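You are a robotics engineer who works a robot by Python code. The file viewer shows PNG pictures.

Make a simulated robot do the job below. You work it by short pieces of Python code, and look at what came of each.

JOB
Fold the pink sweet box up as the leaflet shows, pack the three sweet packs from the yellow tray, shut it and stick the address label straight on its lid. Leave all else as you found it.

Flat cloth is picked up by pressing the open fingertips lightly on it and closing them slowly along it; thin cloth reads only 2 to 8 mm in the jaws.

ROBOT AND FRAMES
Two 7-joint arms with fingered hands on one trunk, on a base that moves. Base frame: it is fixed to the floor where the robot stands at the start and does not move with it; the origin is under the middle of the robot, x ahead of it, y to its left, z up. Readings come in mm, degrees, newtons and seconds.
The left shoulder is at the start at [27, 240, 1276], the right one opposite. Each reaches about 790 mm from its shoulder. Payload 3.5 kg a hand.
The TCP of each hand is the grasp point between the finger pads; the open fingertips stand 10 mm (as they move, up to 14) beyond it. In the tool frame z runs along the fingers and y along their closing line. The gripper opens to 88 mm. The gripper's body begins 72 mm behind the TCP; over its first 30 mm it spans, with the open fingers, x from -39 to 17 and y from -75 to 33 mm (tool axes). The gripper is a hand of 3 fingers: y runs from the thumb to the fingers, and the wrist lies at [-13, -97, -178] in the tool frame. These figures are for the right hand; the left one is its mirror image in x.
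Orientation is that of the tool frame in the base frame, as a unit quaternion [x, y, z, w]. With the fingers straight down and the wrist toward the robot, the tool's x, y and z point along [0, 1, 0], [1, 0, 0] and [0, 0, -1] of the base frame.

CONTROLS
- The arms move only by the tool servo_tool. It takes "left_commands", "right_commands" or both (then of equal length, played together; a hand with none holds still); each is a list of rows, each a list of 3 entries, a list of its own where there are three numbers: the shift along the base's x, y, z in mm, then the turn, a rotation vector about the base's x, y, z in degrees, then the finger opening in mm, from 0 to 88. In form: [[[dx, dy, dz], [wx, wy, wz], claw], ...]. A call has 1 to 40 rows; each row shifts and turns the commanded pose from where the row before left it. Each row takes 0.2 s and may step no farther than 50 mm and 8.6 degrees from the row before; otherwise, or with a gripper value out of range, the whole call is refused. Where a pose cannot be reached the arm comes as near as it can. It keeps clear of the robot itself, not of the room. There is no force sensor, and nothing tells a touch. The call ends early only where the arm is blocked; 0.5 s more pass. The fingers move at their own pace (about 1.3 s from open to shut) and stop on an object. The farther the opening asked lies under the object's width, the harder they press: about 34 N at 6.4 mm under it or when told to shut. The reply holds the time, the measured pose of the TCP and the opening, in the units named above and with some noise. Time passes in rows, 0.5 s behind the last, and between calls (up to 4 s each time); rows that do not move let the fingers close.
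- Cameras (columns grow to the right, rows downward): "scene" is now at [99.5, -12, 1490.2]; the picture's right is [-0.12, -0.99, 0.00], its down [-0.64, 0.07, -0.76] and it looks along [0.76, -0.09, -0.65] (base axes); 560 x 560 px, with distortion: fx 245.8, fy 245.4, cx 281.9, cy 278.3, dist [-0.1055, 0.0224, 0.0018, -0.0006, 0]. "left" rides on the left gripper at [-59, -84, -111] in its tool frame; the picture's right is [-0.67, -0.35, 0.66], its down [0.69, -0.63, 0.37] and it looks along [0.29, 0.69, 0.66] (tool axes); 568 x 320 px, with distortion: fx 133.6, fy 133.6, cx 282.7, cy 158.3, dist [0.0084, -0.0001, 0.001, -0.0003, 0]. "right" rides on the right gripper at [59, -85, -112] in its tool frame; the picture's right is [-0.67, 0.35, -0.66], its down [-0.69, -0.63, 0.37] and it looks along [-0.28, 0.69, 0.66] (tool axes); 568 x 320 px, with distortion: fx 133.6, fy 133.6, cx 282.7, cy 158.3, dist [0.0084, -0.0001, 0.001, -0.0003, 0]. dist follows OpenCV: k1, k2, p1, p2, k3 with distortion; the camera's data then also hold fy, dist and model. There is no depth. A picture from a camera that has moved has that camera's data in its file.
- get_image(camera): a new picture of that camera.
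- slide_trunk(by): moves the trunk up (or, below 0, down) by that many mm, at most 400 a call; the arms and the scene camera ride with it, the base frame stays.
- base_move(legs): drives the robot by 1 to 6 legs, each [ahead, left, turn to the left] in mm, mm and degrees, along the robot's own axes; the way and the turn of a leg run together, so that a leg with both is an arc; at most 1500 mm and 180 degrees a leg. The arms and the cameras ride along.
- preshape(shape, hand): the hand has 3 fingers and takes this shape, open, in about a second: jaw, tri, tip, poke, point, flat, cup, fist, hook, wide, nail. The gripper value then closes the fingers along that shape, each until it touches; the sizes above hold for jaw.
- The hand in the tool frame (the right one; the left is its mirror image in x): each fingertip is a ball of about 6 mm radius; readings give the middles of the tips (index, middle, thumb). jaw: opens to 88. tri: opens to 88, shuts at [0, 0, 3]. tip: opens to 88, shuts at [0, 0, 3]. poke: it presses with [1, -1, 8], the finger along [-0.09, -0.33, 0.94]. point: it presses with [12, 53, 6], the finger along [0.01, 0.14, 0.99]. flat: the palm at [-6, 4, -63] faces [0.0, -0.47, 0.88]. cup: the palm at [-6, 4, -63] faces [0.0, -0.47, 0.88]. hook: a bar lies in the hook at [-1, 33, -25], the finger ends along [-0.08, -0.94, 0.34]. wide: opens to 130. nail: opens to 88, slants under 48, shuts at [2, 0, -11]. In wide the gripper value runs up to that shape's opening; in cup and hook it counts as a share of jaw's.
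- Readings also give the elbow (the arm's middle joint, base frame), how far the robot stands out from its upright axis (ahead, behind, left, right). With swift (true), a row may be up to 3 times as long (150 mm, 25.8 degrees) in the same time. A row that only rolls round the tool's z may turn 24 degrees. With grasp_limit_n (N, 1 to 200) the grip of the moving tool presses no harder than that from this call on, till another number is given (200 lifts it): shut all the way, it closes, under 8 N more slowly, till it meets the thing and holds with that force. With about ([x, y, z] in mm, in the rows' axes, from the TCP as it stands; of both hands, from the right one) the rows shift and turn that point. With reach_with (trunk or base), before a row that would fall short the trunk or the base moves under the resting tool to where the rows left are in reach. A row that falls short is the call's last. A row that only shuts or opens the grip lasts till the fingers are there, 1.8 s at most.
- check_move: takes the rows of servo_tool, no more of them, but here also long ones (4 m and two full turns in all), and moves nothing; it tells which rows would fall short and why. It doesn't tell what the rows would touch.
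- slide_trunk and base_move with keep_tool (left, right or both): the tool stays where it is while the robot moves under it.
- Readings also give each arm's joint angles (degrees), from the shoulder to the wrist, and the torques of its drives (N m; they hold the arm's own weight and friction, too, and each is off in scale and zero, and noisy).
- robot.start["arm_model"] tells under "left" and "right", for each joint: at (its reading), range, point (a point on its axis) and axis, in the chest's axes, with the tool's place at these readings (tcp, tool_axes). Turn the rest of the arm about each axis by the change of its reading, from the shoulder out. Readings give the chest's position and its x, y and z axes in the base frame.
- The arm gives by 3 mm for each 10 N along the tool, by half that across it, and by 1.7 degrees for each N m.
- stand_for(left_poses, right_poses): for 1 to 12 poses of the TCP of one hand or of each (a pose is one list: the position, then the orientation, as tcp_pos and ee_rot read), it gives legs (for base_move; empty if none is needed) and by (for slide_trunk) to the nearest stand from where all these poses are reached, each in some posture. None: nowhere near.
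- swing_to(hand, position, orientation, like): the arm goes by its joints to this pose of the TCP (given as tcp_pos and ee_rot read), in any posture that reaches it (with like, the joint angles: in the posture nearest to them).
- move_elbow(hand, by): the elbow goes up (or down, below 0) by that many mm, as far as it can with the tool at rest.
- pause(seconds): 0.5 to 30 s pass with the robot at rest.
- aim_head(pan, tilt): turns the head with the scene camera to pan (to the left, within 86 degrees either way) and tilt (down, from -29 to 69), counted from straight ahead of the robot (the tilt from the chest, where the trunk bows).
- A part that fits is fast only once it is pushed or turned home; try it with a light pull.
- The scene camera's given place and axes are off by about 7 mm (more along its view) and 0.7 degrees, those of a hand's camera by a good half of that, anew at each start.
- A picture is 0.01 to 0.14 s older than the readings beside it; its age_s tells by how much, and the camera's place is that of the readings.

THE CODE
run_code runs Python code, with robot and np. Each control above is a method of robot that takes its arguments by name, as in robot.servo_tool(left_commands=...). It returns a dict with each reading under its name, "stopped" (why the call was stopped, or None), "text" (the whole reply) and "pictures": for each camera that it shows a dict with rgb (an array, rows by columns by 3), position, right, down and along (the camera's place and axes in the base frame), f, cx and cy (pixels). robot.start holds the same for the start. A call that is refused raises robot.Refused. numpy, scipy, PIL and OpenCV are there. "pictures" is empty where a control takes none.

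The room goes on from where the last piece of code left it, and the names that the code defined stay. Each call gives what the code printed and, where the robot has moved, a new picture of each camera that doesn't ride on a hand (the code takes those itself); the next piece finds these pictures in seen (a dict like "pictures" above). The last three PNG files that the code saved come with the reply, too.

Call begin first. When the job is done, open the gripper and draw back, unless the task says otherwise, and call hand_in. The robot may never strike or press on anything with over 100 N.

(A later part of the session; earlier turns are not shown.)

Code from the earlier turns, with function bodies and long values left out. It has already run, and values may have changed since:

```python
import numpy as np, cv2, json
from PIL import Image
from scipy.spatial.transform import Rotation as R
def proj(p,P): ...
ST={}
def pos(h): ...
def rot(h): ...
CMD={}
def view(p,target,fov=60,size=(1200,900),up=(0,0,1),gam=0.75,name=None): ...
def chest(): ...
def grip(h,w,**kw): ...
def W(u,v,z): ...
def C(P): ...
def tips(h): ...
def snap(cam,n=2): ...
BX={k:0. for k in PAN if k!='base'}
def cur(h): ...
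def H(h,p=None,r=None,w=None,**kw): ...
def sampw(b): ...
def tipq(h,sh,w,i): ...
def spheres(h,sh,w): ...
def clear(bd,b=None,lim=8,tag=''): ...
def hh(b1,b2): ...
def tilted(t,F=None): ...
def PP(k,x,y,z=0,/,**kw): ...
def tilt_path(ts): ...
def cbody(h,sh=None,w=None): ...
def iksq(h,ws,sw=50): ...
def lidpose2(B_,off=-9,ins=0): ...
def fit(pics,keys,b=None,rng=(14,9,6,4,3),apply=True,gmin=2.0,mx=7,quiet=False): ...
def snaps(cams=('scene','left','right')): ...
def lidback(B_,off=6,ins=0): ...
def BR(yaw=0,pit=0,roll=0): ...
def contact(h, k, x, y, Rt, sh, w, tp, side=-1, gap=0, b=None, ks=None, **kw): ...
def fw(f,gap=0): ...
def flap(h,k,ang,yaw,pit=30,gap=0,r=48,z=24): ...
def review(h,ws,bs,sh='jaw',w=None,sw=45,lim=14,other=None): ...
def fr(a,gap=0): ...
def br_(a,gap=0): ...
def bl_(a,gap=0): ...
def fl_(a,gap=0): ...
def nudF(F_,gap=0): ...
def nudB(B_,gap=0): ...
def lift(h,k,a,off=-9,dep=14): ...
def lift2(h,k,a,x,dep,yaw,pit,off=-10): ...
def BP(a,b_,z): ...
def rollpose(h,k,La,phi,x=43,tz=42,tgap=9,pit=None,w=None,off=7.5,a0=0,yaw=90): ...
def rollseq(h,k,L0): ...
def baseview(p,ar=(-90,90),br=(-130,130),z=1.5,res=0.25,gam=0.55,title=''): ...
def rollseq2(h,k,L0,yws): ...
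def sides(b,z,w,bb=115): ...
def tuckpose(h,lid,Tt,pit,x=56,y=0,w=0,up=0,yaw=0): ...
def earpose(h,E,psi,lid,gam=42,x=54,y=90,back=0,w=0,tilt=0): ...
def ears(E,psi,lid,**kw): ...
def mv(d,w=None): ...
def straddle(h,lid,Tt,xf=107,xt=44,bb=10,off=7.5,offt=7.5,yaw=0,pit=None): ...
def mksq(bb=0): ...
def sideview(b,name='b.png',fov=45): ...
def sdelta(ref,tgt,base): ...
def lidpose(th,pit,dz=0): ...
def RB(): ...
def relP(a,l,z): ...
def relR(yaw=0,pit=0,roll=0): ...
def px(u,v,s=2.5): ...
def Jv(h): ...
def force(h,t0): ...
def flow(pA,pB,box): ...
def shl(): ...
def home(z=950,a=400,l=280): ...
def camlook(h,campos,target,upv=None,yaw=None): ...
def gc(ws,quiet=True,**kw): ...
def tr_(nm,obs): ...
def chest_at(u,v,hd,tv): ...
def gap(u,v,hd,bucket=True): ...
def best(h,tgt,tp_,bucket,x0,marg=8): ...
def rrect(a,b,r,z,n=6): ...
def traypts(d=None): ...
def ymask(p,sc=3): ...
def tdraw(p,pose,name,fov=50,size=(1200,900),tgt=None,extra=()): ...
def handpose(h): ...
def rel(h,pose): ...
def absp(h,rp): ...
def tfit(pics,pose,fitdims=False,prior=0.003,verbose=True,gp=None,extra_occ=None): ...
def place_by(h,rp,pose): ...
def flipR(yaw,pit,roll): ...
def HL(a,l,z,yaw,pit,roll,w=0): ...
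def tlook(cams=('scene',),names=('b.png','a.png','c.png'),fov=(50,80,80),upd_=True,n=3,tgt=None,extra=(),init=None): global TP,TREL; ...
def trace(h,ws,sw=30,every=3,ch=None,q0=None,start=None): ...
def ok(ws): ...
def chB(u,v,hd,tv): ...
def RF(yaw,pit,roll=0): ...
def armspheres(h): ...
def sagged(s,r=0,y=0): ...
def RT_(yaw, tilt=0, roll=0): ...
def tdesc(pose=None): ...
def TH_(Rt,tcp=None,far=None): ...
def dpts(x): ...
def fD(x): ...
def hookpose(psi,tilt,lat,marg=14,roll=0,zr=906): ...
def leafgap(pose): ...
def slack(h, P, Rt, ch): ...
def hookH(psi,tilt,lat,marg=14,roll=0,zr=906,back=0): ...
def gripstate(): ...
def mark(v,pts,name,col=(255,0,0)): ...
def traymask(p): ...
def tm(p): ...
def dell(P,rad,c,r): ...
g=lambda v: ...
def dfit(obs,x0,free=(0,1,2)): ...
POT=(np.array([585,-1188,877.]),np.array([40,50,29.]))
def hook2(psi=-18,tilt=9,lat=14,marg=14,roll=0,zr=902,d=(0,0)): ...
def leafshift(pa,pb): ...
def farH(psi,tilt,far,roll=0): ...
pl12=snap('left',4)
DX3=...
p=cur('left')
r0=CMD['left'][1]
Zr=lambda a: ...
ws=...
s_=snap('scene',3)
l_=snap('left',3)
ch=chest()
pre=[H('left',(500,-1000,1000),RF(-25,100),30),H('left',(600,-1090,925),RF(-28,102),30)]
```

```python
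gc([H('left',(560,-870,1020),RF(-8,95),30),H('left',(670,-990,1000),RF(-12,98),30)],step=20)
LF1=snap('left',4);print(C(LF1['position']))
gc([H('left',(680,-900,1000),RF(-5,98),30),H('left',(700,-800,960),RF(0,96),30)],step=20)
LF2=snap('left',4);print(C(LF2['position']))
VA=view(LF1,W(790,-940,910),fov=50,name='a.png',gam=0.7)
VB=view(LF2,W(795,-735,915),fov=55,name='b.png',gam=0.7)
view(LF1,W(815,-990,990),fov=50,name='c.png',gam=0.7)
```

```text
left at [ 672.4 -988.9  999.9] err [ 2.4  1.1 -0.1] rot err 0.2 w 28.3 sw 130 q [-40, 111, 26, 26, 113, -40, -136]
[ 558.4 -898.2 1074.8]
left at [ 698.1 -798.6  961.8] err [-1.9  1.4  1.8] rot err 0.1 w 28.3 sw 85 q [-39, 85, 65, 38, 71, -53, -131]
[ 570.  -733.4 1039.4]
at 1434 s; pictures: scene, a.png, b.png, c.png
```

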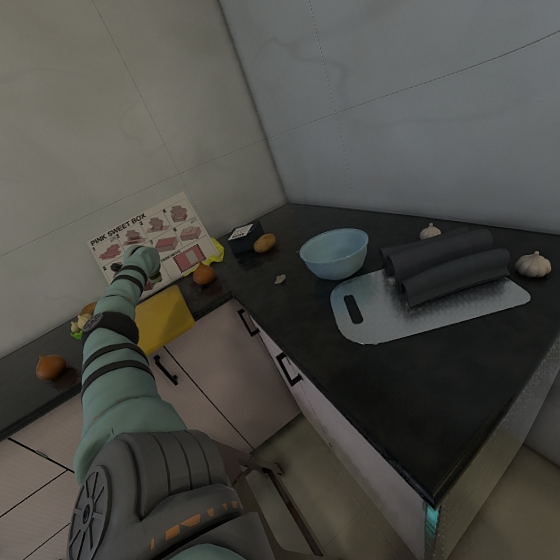

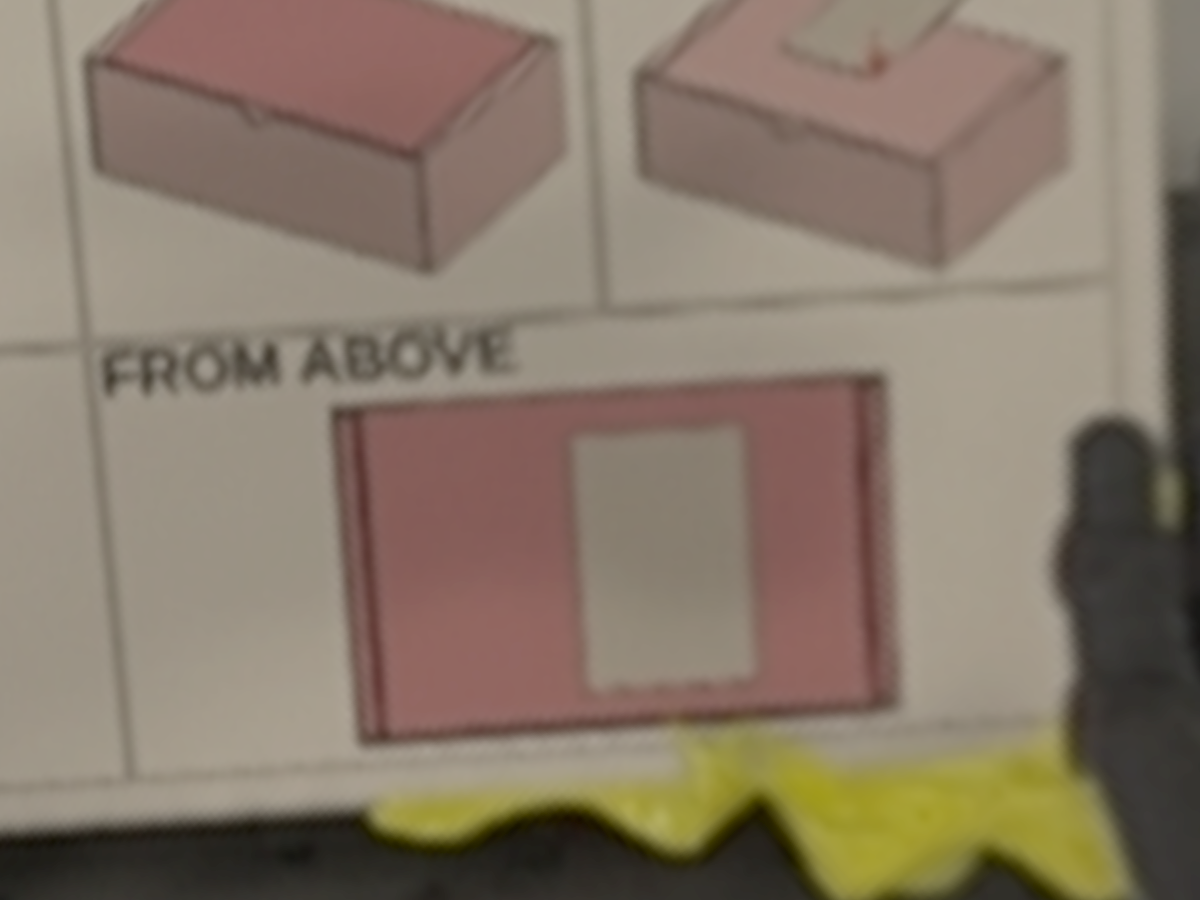

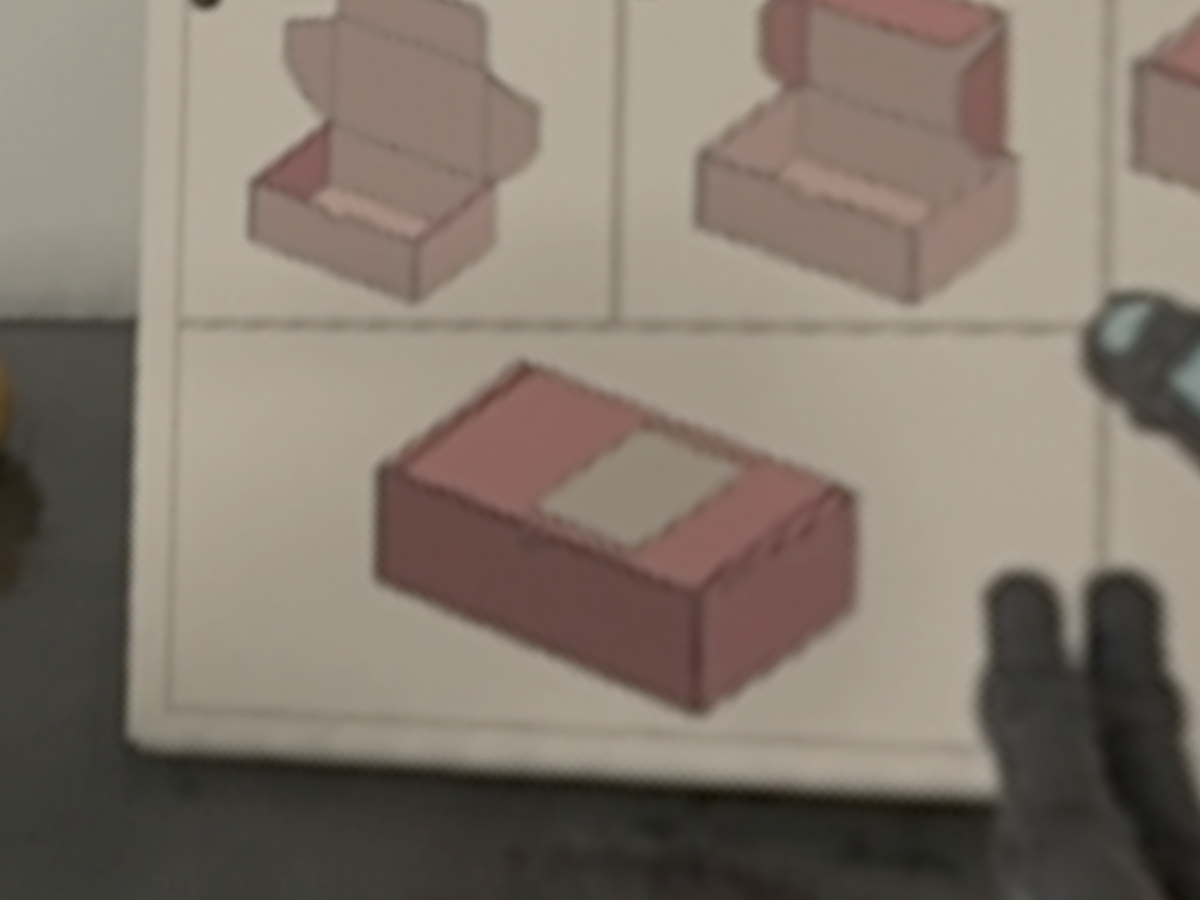

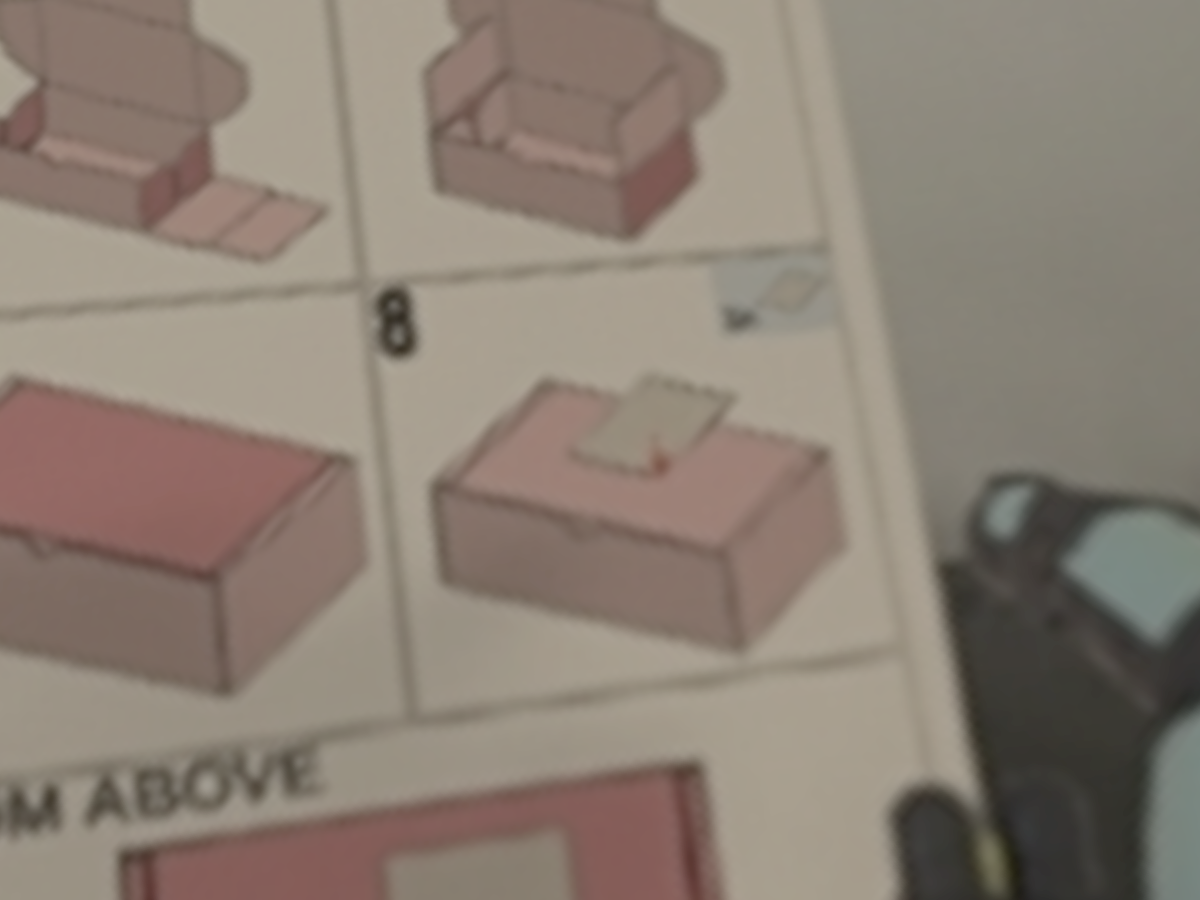

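```python
print(BX,PP if len(str(PP))<900 else '')
Hm=cv2.getPerspectiveTransform(np.float32([(333,409),(884,374),(898,709),(361,745)]),np.float32([(-.5,.5),(.5,.5),(.5,-.5),(-.5,-.5)]))
Lq=cv2.perspectiveTransform(np.float32([[(573,437),(745,425),(757,679),(588,692)]]),Hm)[0];print(Lq.round(3),Lq.mean(0))
sx=78.4/(Lq[[1,2],0].mean()-Lq[[0,3],0].mean());sy=112.4/(Lq[[0,1],1].mean()-Lq[[2,3],1].mean());print('box size implied',sx,sy,'offset',Lq.mean(0)*[sx,sy])
gc([H('left',(600,-860,1020),RF(-8,98),30),H('left',(540,-1030,1010),RF(-26,102),30)],step=20)
print(C(ST['left_elbow']))
Z1=snap('left',4);
gc([H('left',(580,-1075,950),RF(-28,104),30)],step=15);print(C(ST['left_elbow']))
Z2=snap('left',4);Z3=snap('scene',4)
V1=view(Z1,W(690,-1150,915),fov=45,size=(1000,800),name='a.png',gam=0.6)
V2=view(Z2,W(680,-1140,915),fov=60,size=(1000,800),name='b.png',gam=0.6)
V3=view(Z3,W(680,-1140,915),fov=16,size=(1000,800),name='c.png',gam=0.6)
```

```text
{'F': 89.933869330162, 'B': 89.5, 'FL': 90, 'FR': 90, 'BL': 90, 'BR': 90, 'L': 90, 'R': 90, 'L1': 90, 'R1': 90, 'L2': 90, 'R2': 90, 'lid': 90, 'T': 90, 'EL': 90, 'ER': 90, 'u': 553.5, 'v': 3.8, 'yaw': -1.2, 'z': 853.5, 'pitch': 0, 'roll': 0.0} <function PP at 0x7f3428ac1c60>
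[[-0.1  0.4]
 [ 0.2  0.4]
 [ 0.2 -0.4]
 [-0.1 -0.4]] [ 0.1 -0. ]
box size implied 249.74284 148.15793 offset [21.1 -0.5]
left at [  539.7 -1028.9  1011.1] err [-0.3  1.1  1.1] rot err 0.2 w 28.3 sw 84 q [-43, 82, 73, 86, 63, -67, -107]
[ 238.7 -701.4 1007. ]
left at [  578.8 -1072.5   951.7] err [-1.2  2.5  1.7] rot err 0.2 w 28.3 sw 99 q [-38, 92, 51, 70, 55, -45, -104]
[ 241.4 -746.3 1016.3]
at 1439 s; pictures: scene, a.png, b.png, c.png
```

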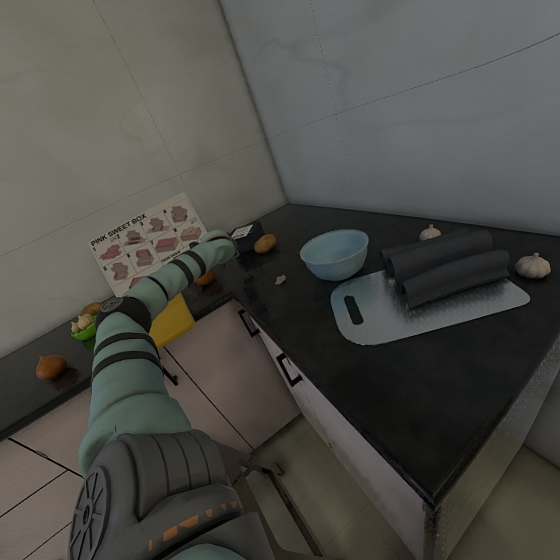

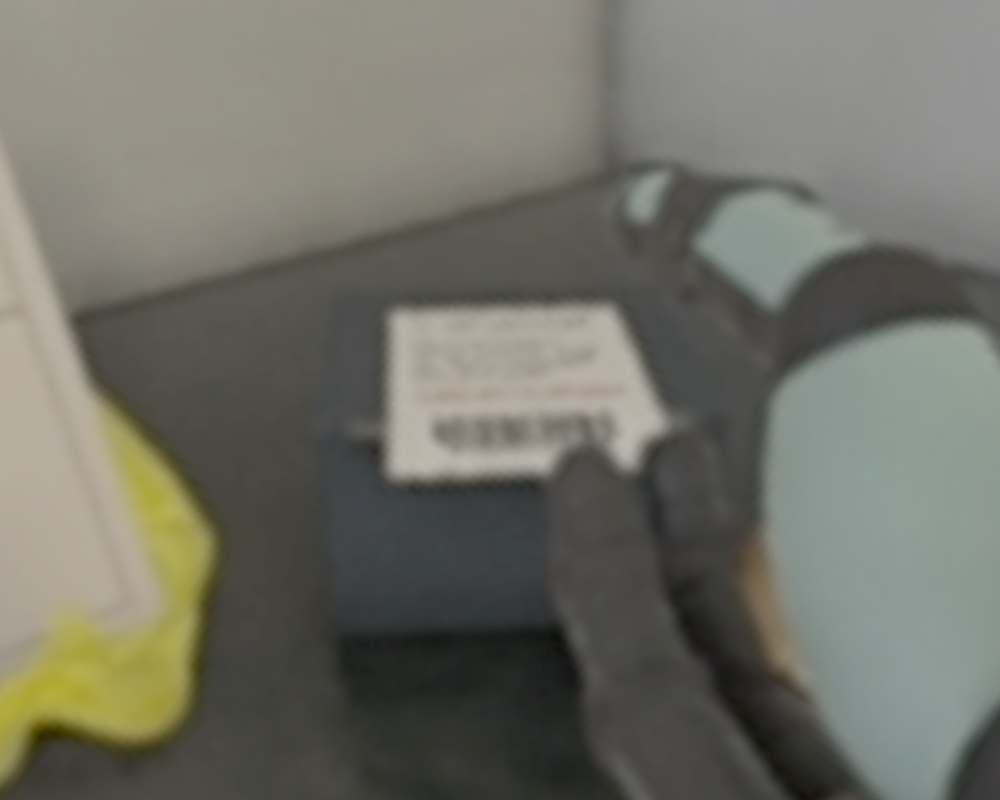

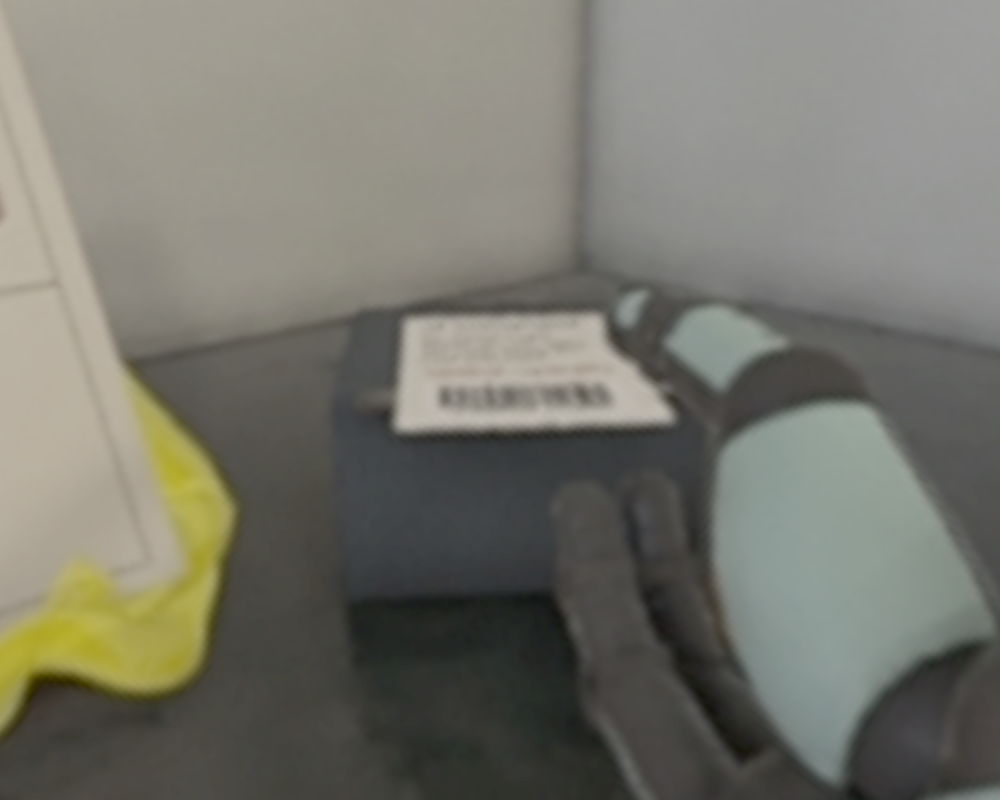

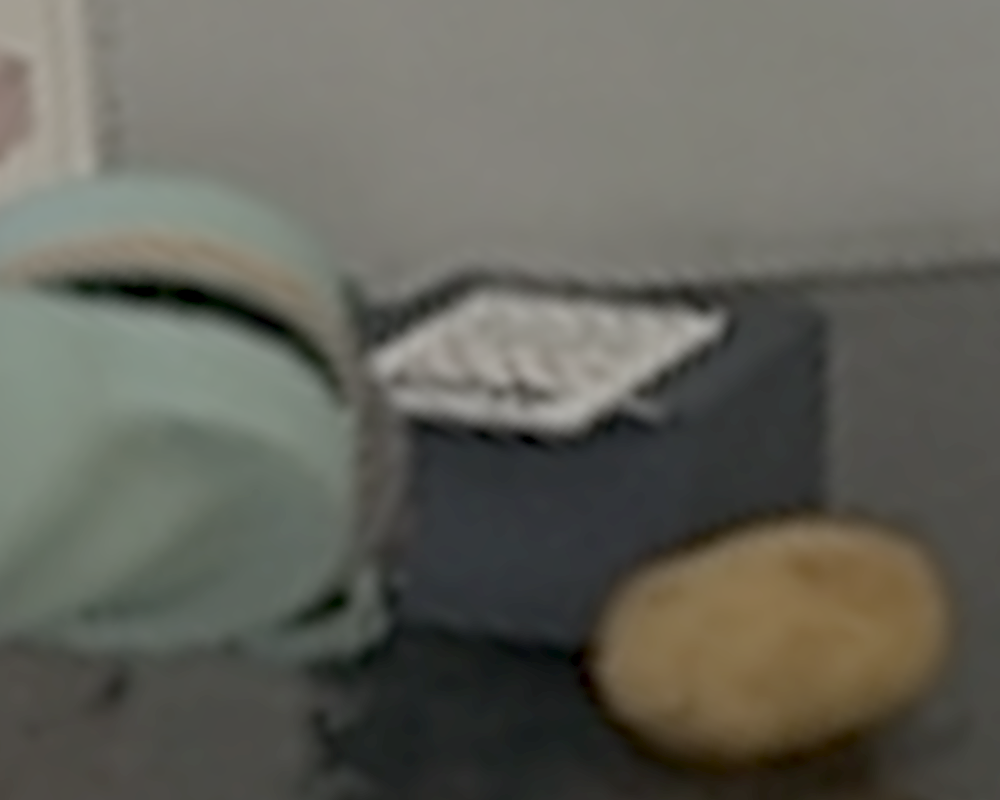

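```python
V0=view(pl12,W(680,-1140,890),fov=45,size=(1000,800))
obs=[(V0,dict(BL=(452,223),BR=(637,242),FL=(384,404),FR=(602,433),bFL=(372,473))),(V1,dict(BL=(387,309),BR=(616,304),FL=(385,478),bFL=(338,634))),(V2,dict(BL=(402,318),BR=(603,313),FL=(393,433),FR=(676,422),bFL=(350,598)))]
DX3=dfit(obs,DX3,free=(0,1,2,5,6,9))
DP=dpts(DX3);print({k:v.round(1) for k,v in DP.items()})
print('tips px',proj(V2,W(*tips('left').T) if False else np.array([W(*t) for t in tips('left')])).round())
fc=(DP['FL']+DP['FR'])/2;ax=(DP['BL']-DP['FL']);ax[2]=0;ax/=np.linalg.norm(ax);lf=np.array([-ax[1],ax[0],0]);ch=chest()
SP,SR,SN=spheres('left','jaw',26)
for pit,yw in ((100,-28),(104,-28),(104,-32),(108,-30)):
  for off,dep in ((0,8),(0,12),(-8,12)):
    tg=fc+dep*ax+off*lf;Rt=RF(yw,pit);tcp=tg-C(Rt.apply([0,0,3]))
    PP_=tcp+C(Rt.apply(SP))
    print(pit,yw,off,dep,tcp.round(),'slack %.0f'%slack('left',W(*tcp),Rt,ch)[0],'pot %.0f'%dell(PP_,SR,*POT).min(),'low %.0f'%(PP_[:,2]-SR).min())
```

```text
[  665.6 -1136.1   -40.3   103.7   117.5   926.2   -33.4   112.4    78.4     4. ] res mm [0.2, 1.2, -1.1, 1.3, 1.2, 0.5, -0.3, -0.1, 0.6, 0.7, 1.2, -0.5, -0.2, -0.8, 0.6, -1.1, -0.9, -1.1, 0.6, -0.8, -1.0, -0.2, -0.1, -0.1, -0.4, 0.7, -0.9, 0.3]
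{'tBL': array([  782.7, -1158.4,   926.2]), 'tBR': array([  706.6, -1248. ,   926.2]), 'tFL': array([  703.6, -1091.3,   926.2]), 'tFR': array([  627.6, -1180.9,   926.2]), 'bFL': array([  703.6, -1091.3,   850. ]), 'bFR': array([  627.6, -1180.9,   850. ]), 'bBL': array([  782.7, -1158.4,   850. ]), 'BL': array([  751.2, -1157.4,   927.2]), 'BR': array([  700.5, -1217.1,   927.2]), 'FL': array([  665.5, -1084.6,   923.2]), 'FR': array([  614.8, -1144.4,   923.2])}
tips px [[580. 512.]
 [644. 496.]
 [636. 327.]]
100 -28 0 8 [  644. -1118.   923.] slack 6 pot 24 low 869
100 -28 0 12 [  647. -1121.   923.] slack 2 pot 23 low 869
100 -28 -8 12 [  641. -1127.   923.] slack 4 pot 16 low 869
104 -28 0 8 [  644. -1118.   922.] slack 10 pot 24 low 867
104 -28 0 12 [  647. -1121.   922.] slack 6 pot 23 low 867
104 -28 -8 12 [  642. -1127.   922.] slack 8 pot 16 low 867
104 -32 0 8 [  644. -1118.   922.] slack 9 pot 26 low 867
104 -32 0 12 [  647. -1121.   922.] slack 5 pot 26 low 867
104 -32 -8 12 [  642. -1127.   922.] slack 7 pot 18 low 867
108 -30 0 8 [  644. -1118.   922.] slack 13 pot 26 low 864
108 -30 0 12 [  647. -1121.   922.] slack 9 pot 24 low 864
108 -30 -8 12 [  642. -1127.   922.] slack 11 pot 17 low 864
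at 1439 s; pictures: none, as the robot has not moved
```

```python
RL=RF(-32,101)
tg=fc+11*ax;tg[2]=923.5;TL_=tg-C(RL.apply([0,0,3]));print(TL_)
print(ok([H('left',TL_-45*ax+[0,0,3],RL,30),H('left',TL_,RL,30)]))
gc([H('left',TL_-45*ax+[0,0,2],RL,30),H('left',TL_-26*ax,RL,30)],step=10)
print(tips('left').round(1))
Z4=snap('left',4);Z5=snap('scene',4)
V4=view(Z4,W(660,-1130,915),fov=60,size=(1000,800),name='b.png',gam=0.6)
V5=view(Z5,W(660,-1130,915),fov=16,size=(1000,800),name='c.png',gam=0.6)
print({k:proj(V4,W(*v)[None])[0].round() for k,v in DP.items()})
```

```text
[  646.  -1120.1   922.9]
OK
left at [  625.3 -1102.8   923.2] err [-0.9  0.4  0.3] rot err 0.3 w 28.3 sw 89 q [6, 93, 18, 46, 72, -38, -140]
[[  633.8 -1101.9   903.2]
 [  627.1 -1114.9   903.9]
 [  624.  -1102.1   944. ]]
{'tBL': array([254., 263.]), 'tBR': array([586., 246.]), 'tFL': array([245., 363.]), 'tFR': array([718., 327.]), 'bFL': array([277., 640.]), 'bFR': array([693., 580.]), 'bBL': array([276., 468.]), 'BL': array([316., 274.]), 'BR': array([555., 261.]), 'FL': array([343., 424.]), 'FR': array([705., 390.])}
at 1442 s; pictures: scene, b.png, c.png
```

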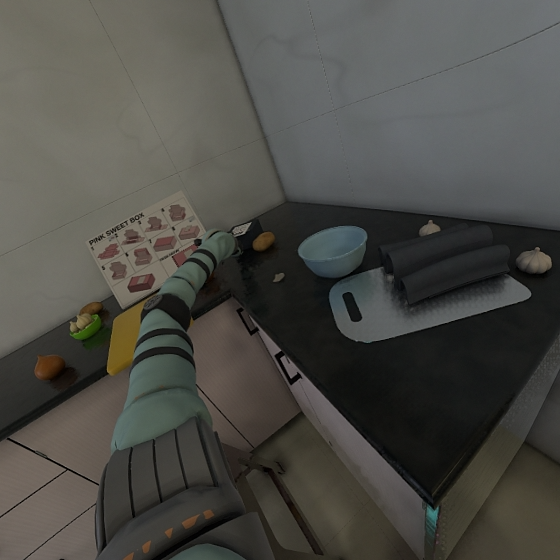

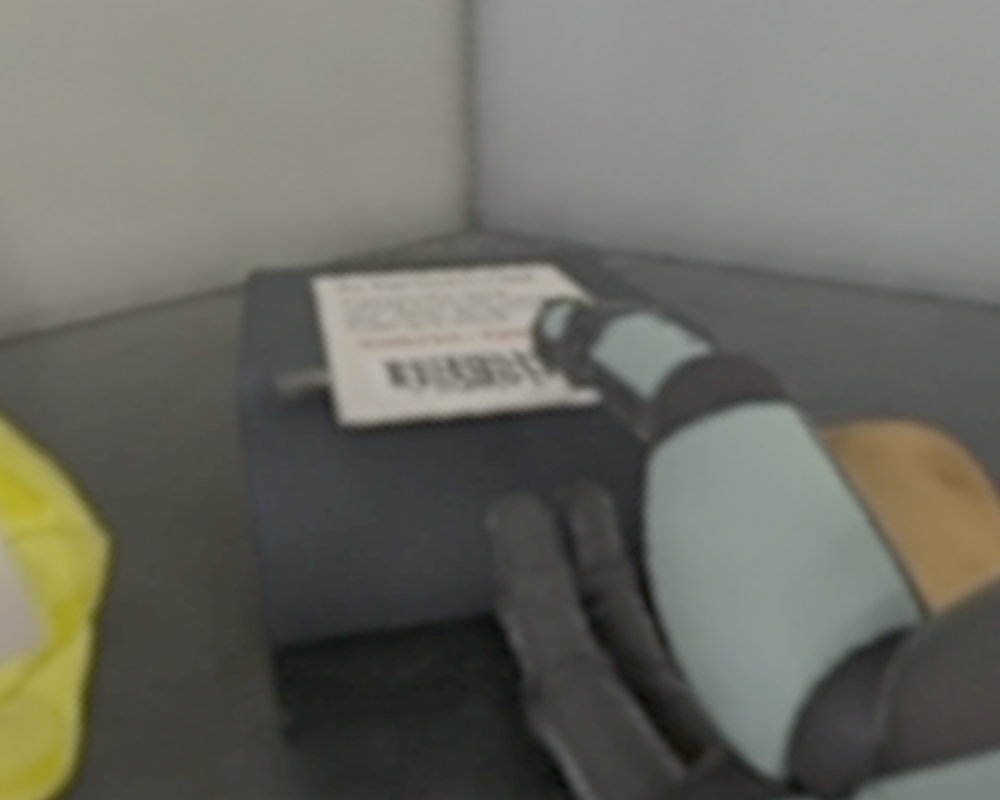

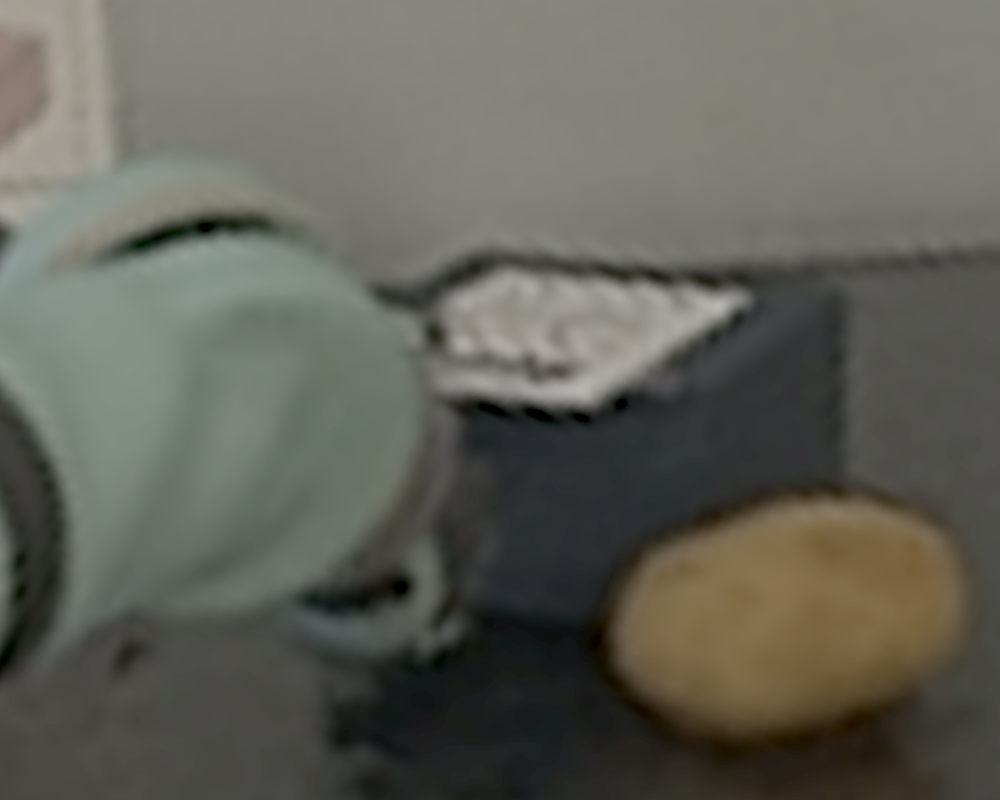

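```python
TL_=TL_+1.5*ax
gc([H('left',TL_,RL,30)],step=5)
print(tips('left').round(1))
gc([H('left',TL_,RL,14)]);gc([H('left',TL_,RL,6)]);print(tips('left').round(1))
Z6=snap('left',3)
grip('left',0,grasp_limit_n=15);print(ST['left_width'],tips('left').round(1))
Z7=snap('left',4);Z8=snap('scene',4)
view(Z6,W(660,-1130,920),fov=60,size=(1000,800),name='a.png',gam=0.6)
V4=view(Z7,W(660,-1130,920),fov=60,size=(1000,800),name='b.png',gam=0.6)
V5=view(Z8,W(660,-1130,915),fov=16,size=(1000,800),name='c.png',gam=0.6)
```

```text
left at [  646.3 -1120.8   924.5] err [-0.9  0.2  1.6] rot err 0.5 w 28.3 sw 67 q [43, 88, 3, 25, 72, -39, -163]
[[  654.8 -1119.9   904.5]
 [  648.1 -1132.9   905.2]
 [  644.9 -1120.1   945.3]]
left at [  646.1 -1120.3   924.5] err [-1.1  0.7  1.6] rot err 0.3 w 12.9 sw 68 q [43, 88, 3, 25, 72, -39, -163]
left at [  645.4 -1120.9   925.5] err [-1.8  0.1  2.6] rot err 0.3 w 6.9 sw 67 q [43, 88, 3, 25, 72, -39, -163]
[[  648.9 -1118.1   921.4]
 [  640.8 -1129.6   920.8]
 [  645.2 -1119.5   929.3]]
5.8 [[  646.9 -1116.7   922.2]
 [  640.9 -1129.    920.2]
 [  643.6 -1120.1   929.1]]
at 1446 s; pictures: scene, a.png, b.png, c.png
```

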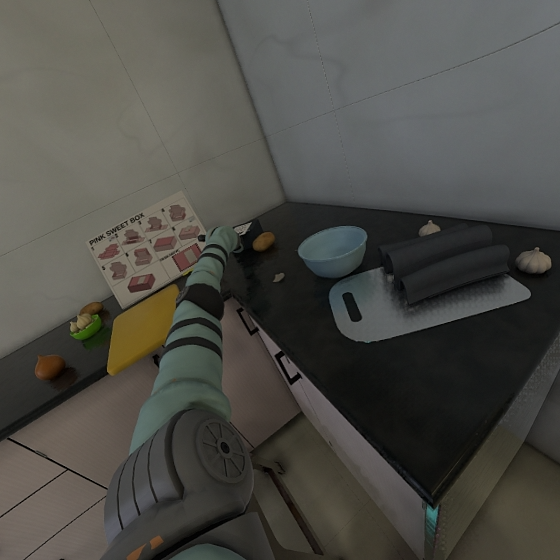

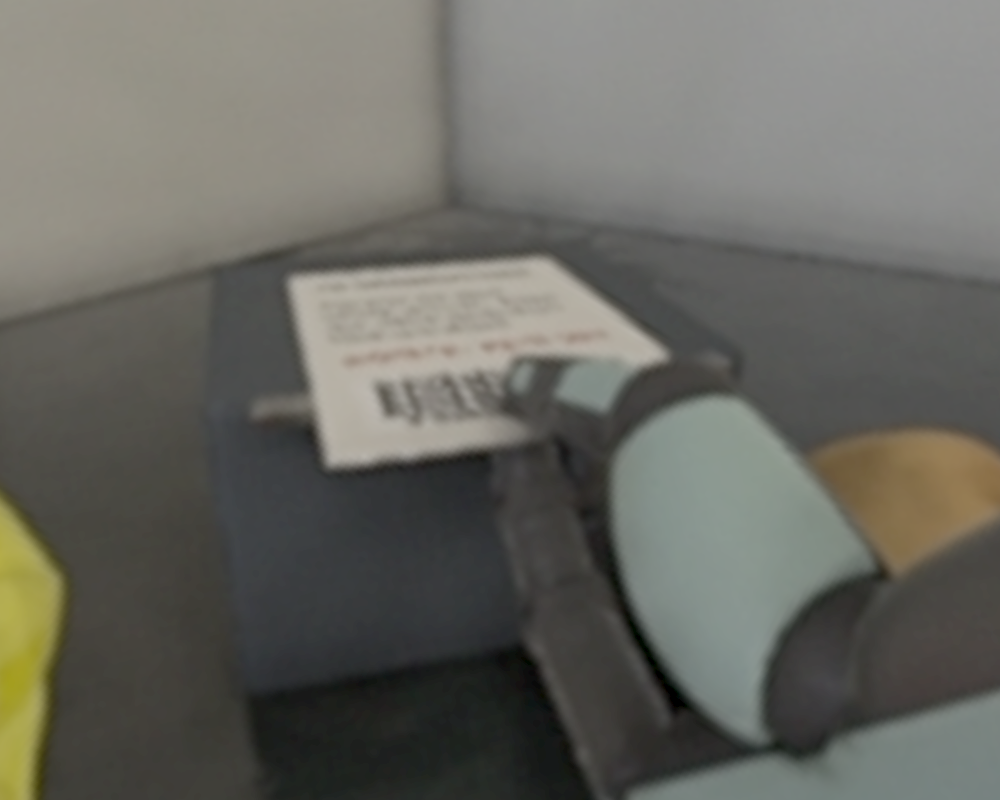

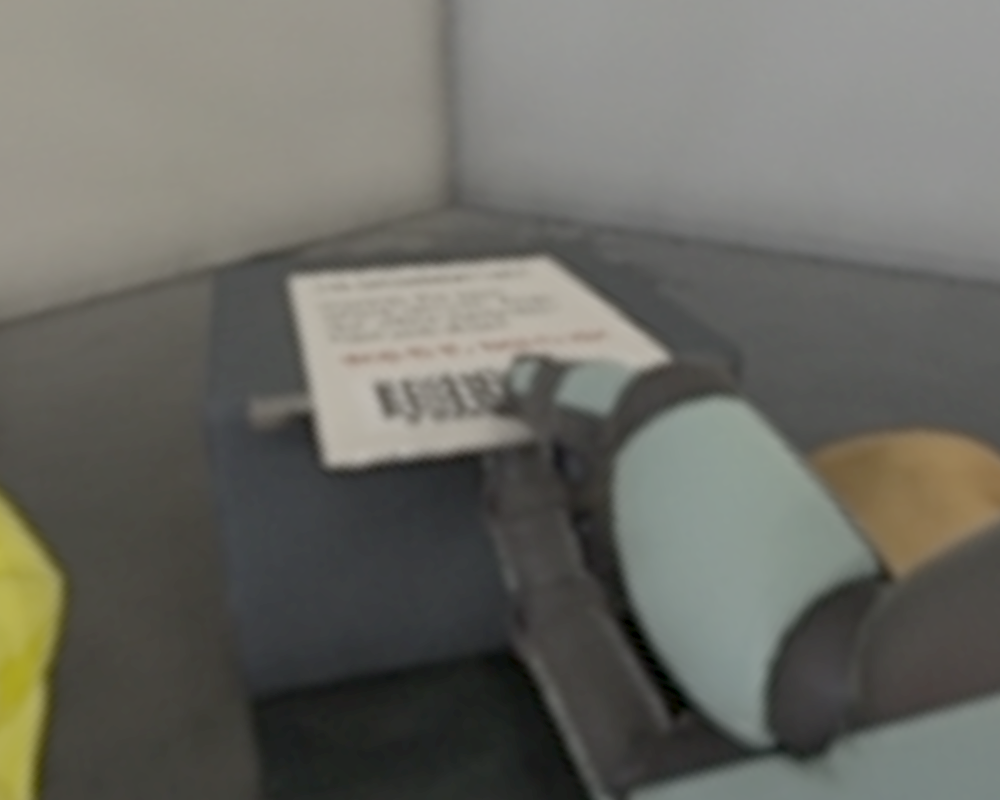

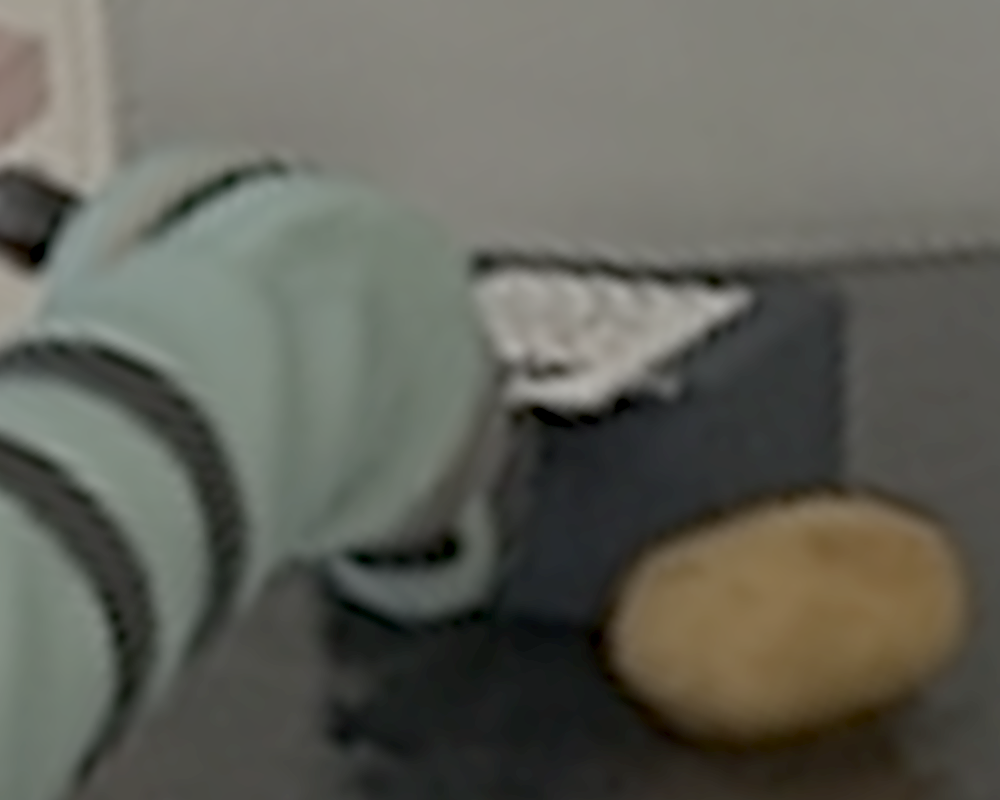

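```python
t0=np.array(ST['left_joint torques']);ims=[]
for k in (3,6,10,15):
    gc([H('left',TL_-k*ax+[0,0,0.25*k],RL,0)],step=2,verbose=False)
    print(k,(C(pos('left'))-cur('left')).round(1),force('left',t0).round(1),ST['left_width'],tipq('left') if False else '')
    p_=snap('left',2);ims.append(view(p_,W(670,-1140,920),fov=55,size=(700,560),gam=0.6)['rgb'])
Image.fromarray(np.vstack([np.hstack(ims[:2]),np.hstack(ims[2:])])).save('a.png')
Z8=snap('scene',3);V5=view(Z8,W(660,-1130,915),fov=16,size=(1000,800),name='c.png',gam=0.6)
```

```text
3 [-1.9 -0.8  1.3] [-8.6  6.   0.8] 5.7 
6 [-0.6 -1.8  2.4] [-11.    7.9   2.5] 4.0 
10 [-0.8 -0.7 -0.1] [1.5 0.5 3.7] 4.0 
15 [-1.1  0.4  0.4] [-5.3  5.   5.1] 4.0
at 1450 s; pictures: scene, a.png, c.png
```

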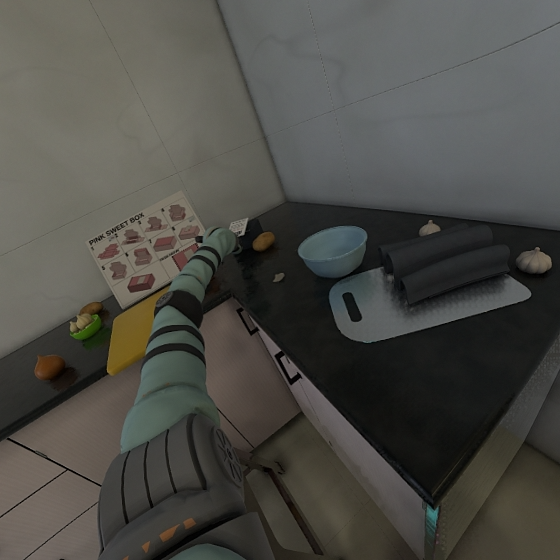

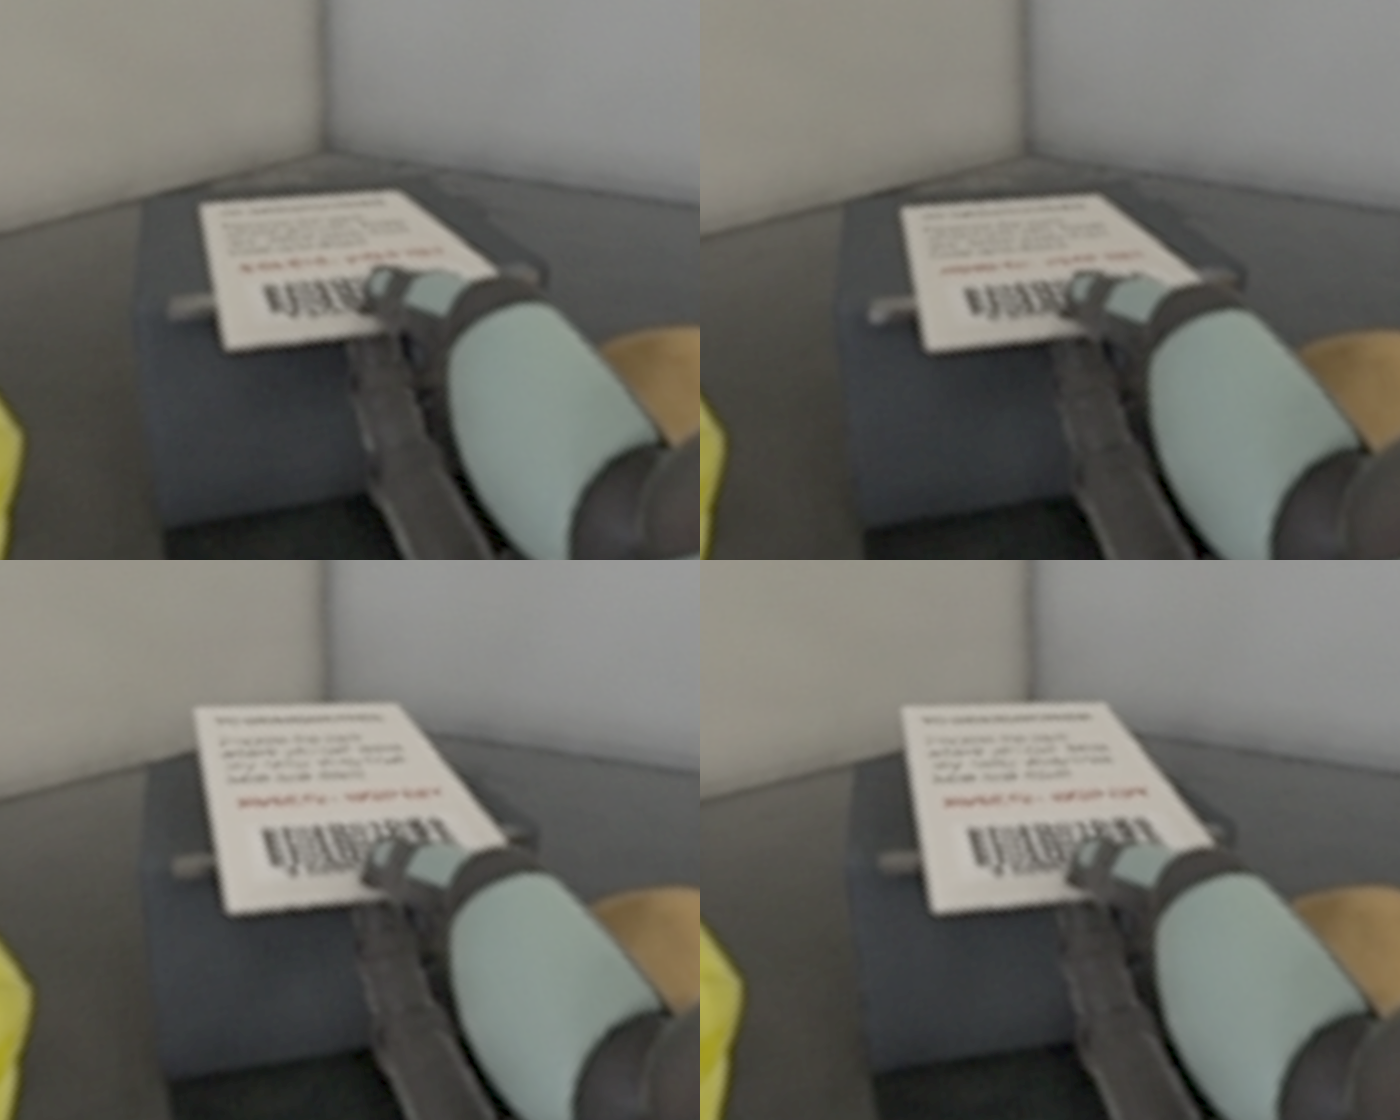

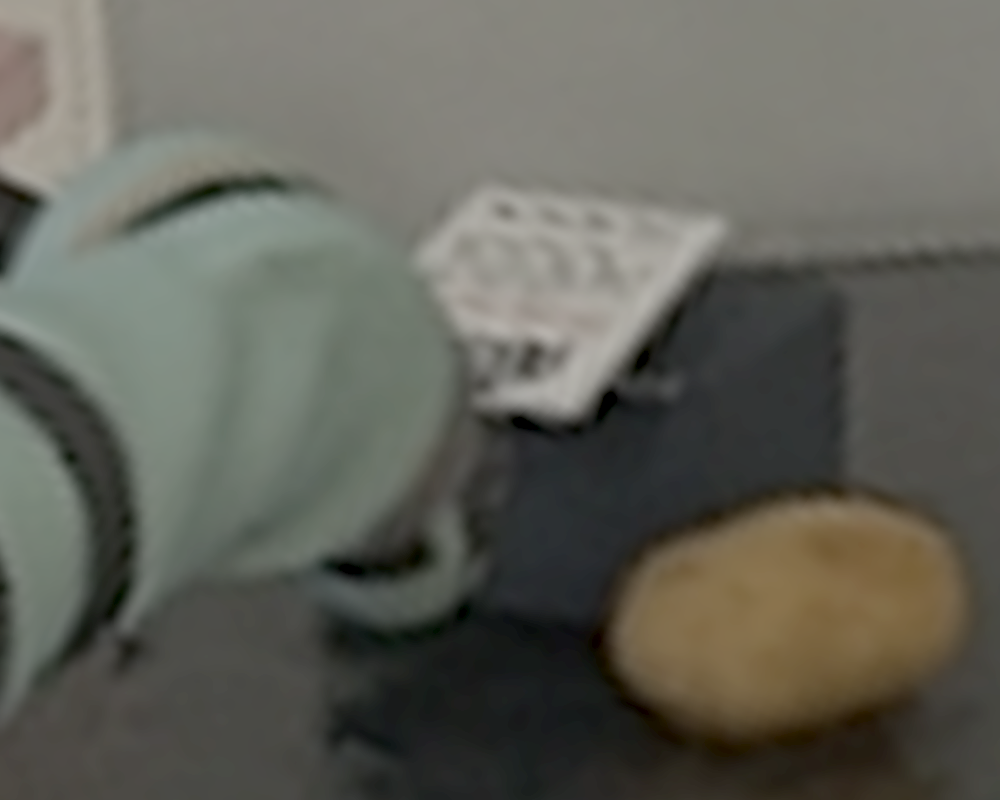

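```python
gc([H('left',TL_-40*ax+[0,0,30],RL,0),H('left',(540,-1040,1000),RF(-30,90),0)],step=12,ang=4)
print(ST['left_width'],C(ST['left_elbow']))
M1=snap('left',4);M2=snap('scene',4)
c_=pos('left')+rot('left').apply([0,0,40])
VM1=view(M1,c_,fov=60,size=(1000,800),name='a.png',gam=0.7)
VM2=view(M2,c_,fov=16,size=(1000,800),name='b.png',gam=0.7)
print(rot('left').inv().apply(np.array([W(*t) for t in tips('left')])-pos('left')).round(1))
```

```text
left at [  539.7 -1039.1   999.4] err [-0.3  0.9 -0.6] rot err 0.3 w 3.2 sw 71 q [-28, 84, 74, 77, 79, -83, -122]
3.2 [ 244.8 -729.7  983. ]
[[-5.4  4.   2.1]
 [ 9.1  5.7  1.8]
 [-0.1 -2.8  0.9]]
at 1453 s; pictures: scene, a.png, b.png
```

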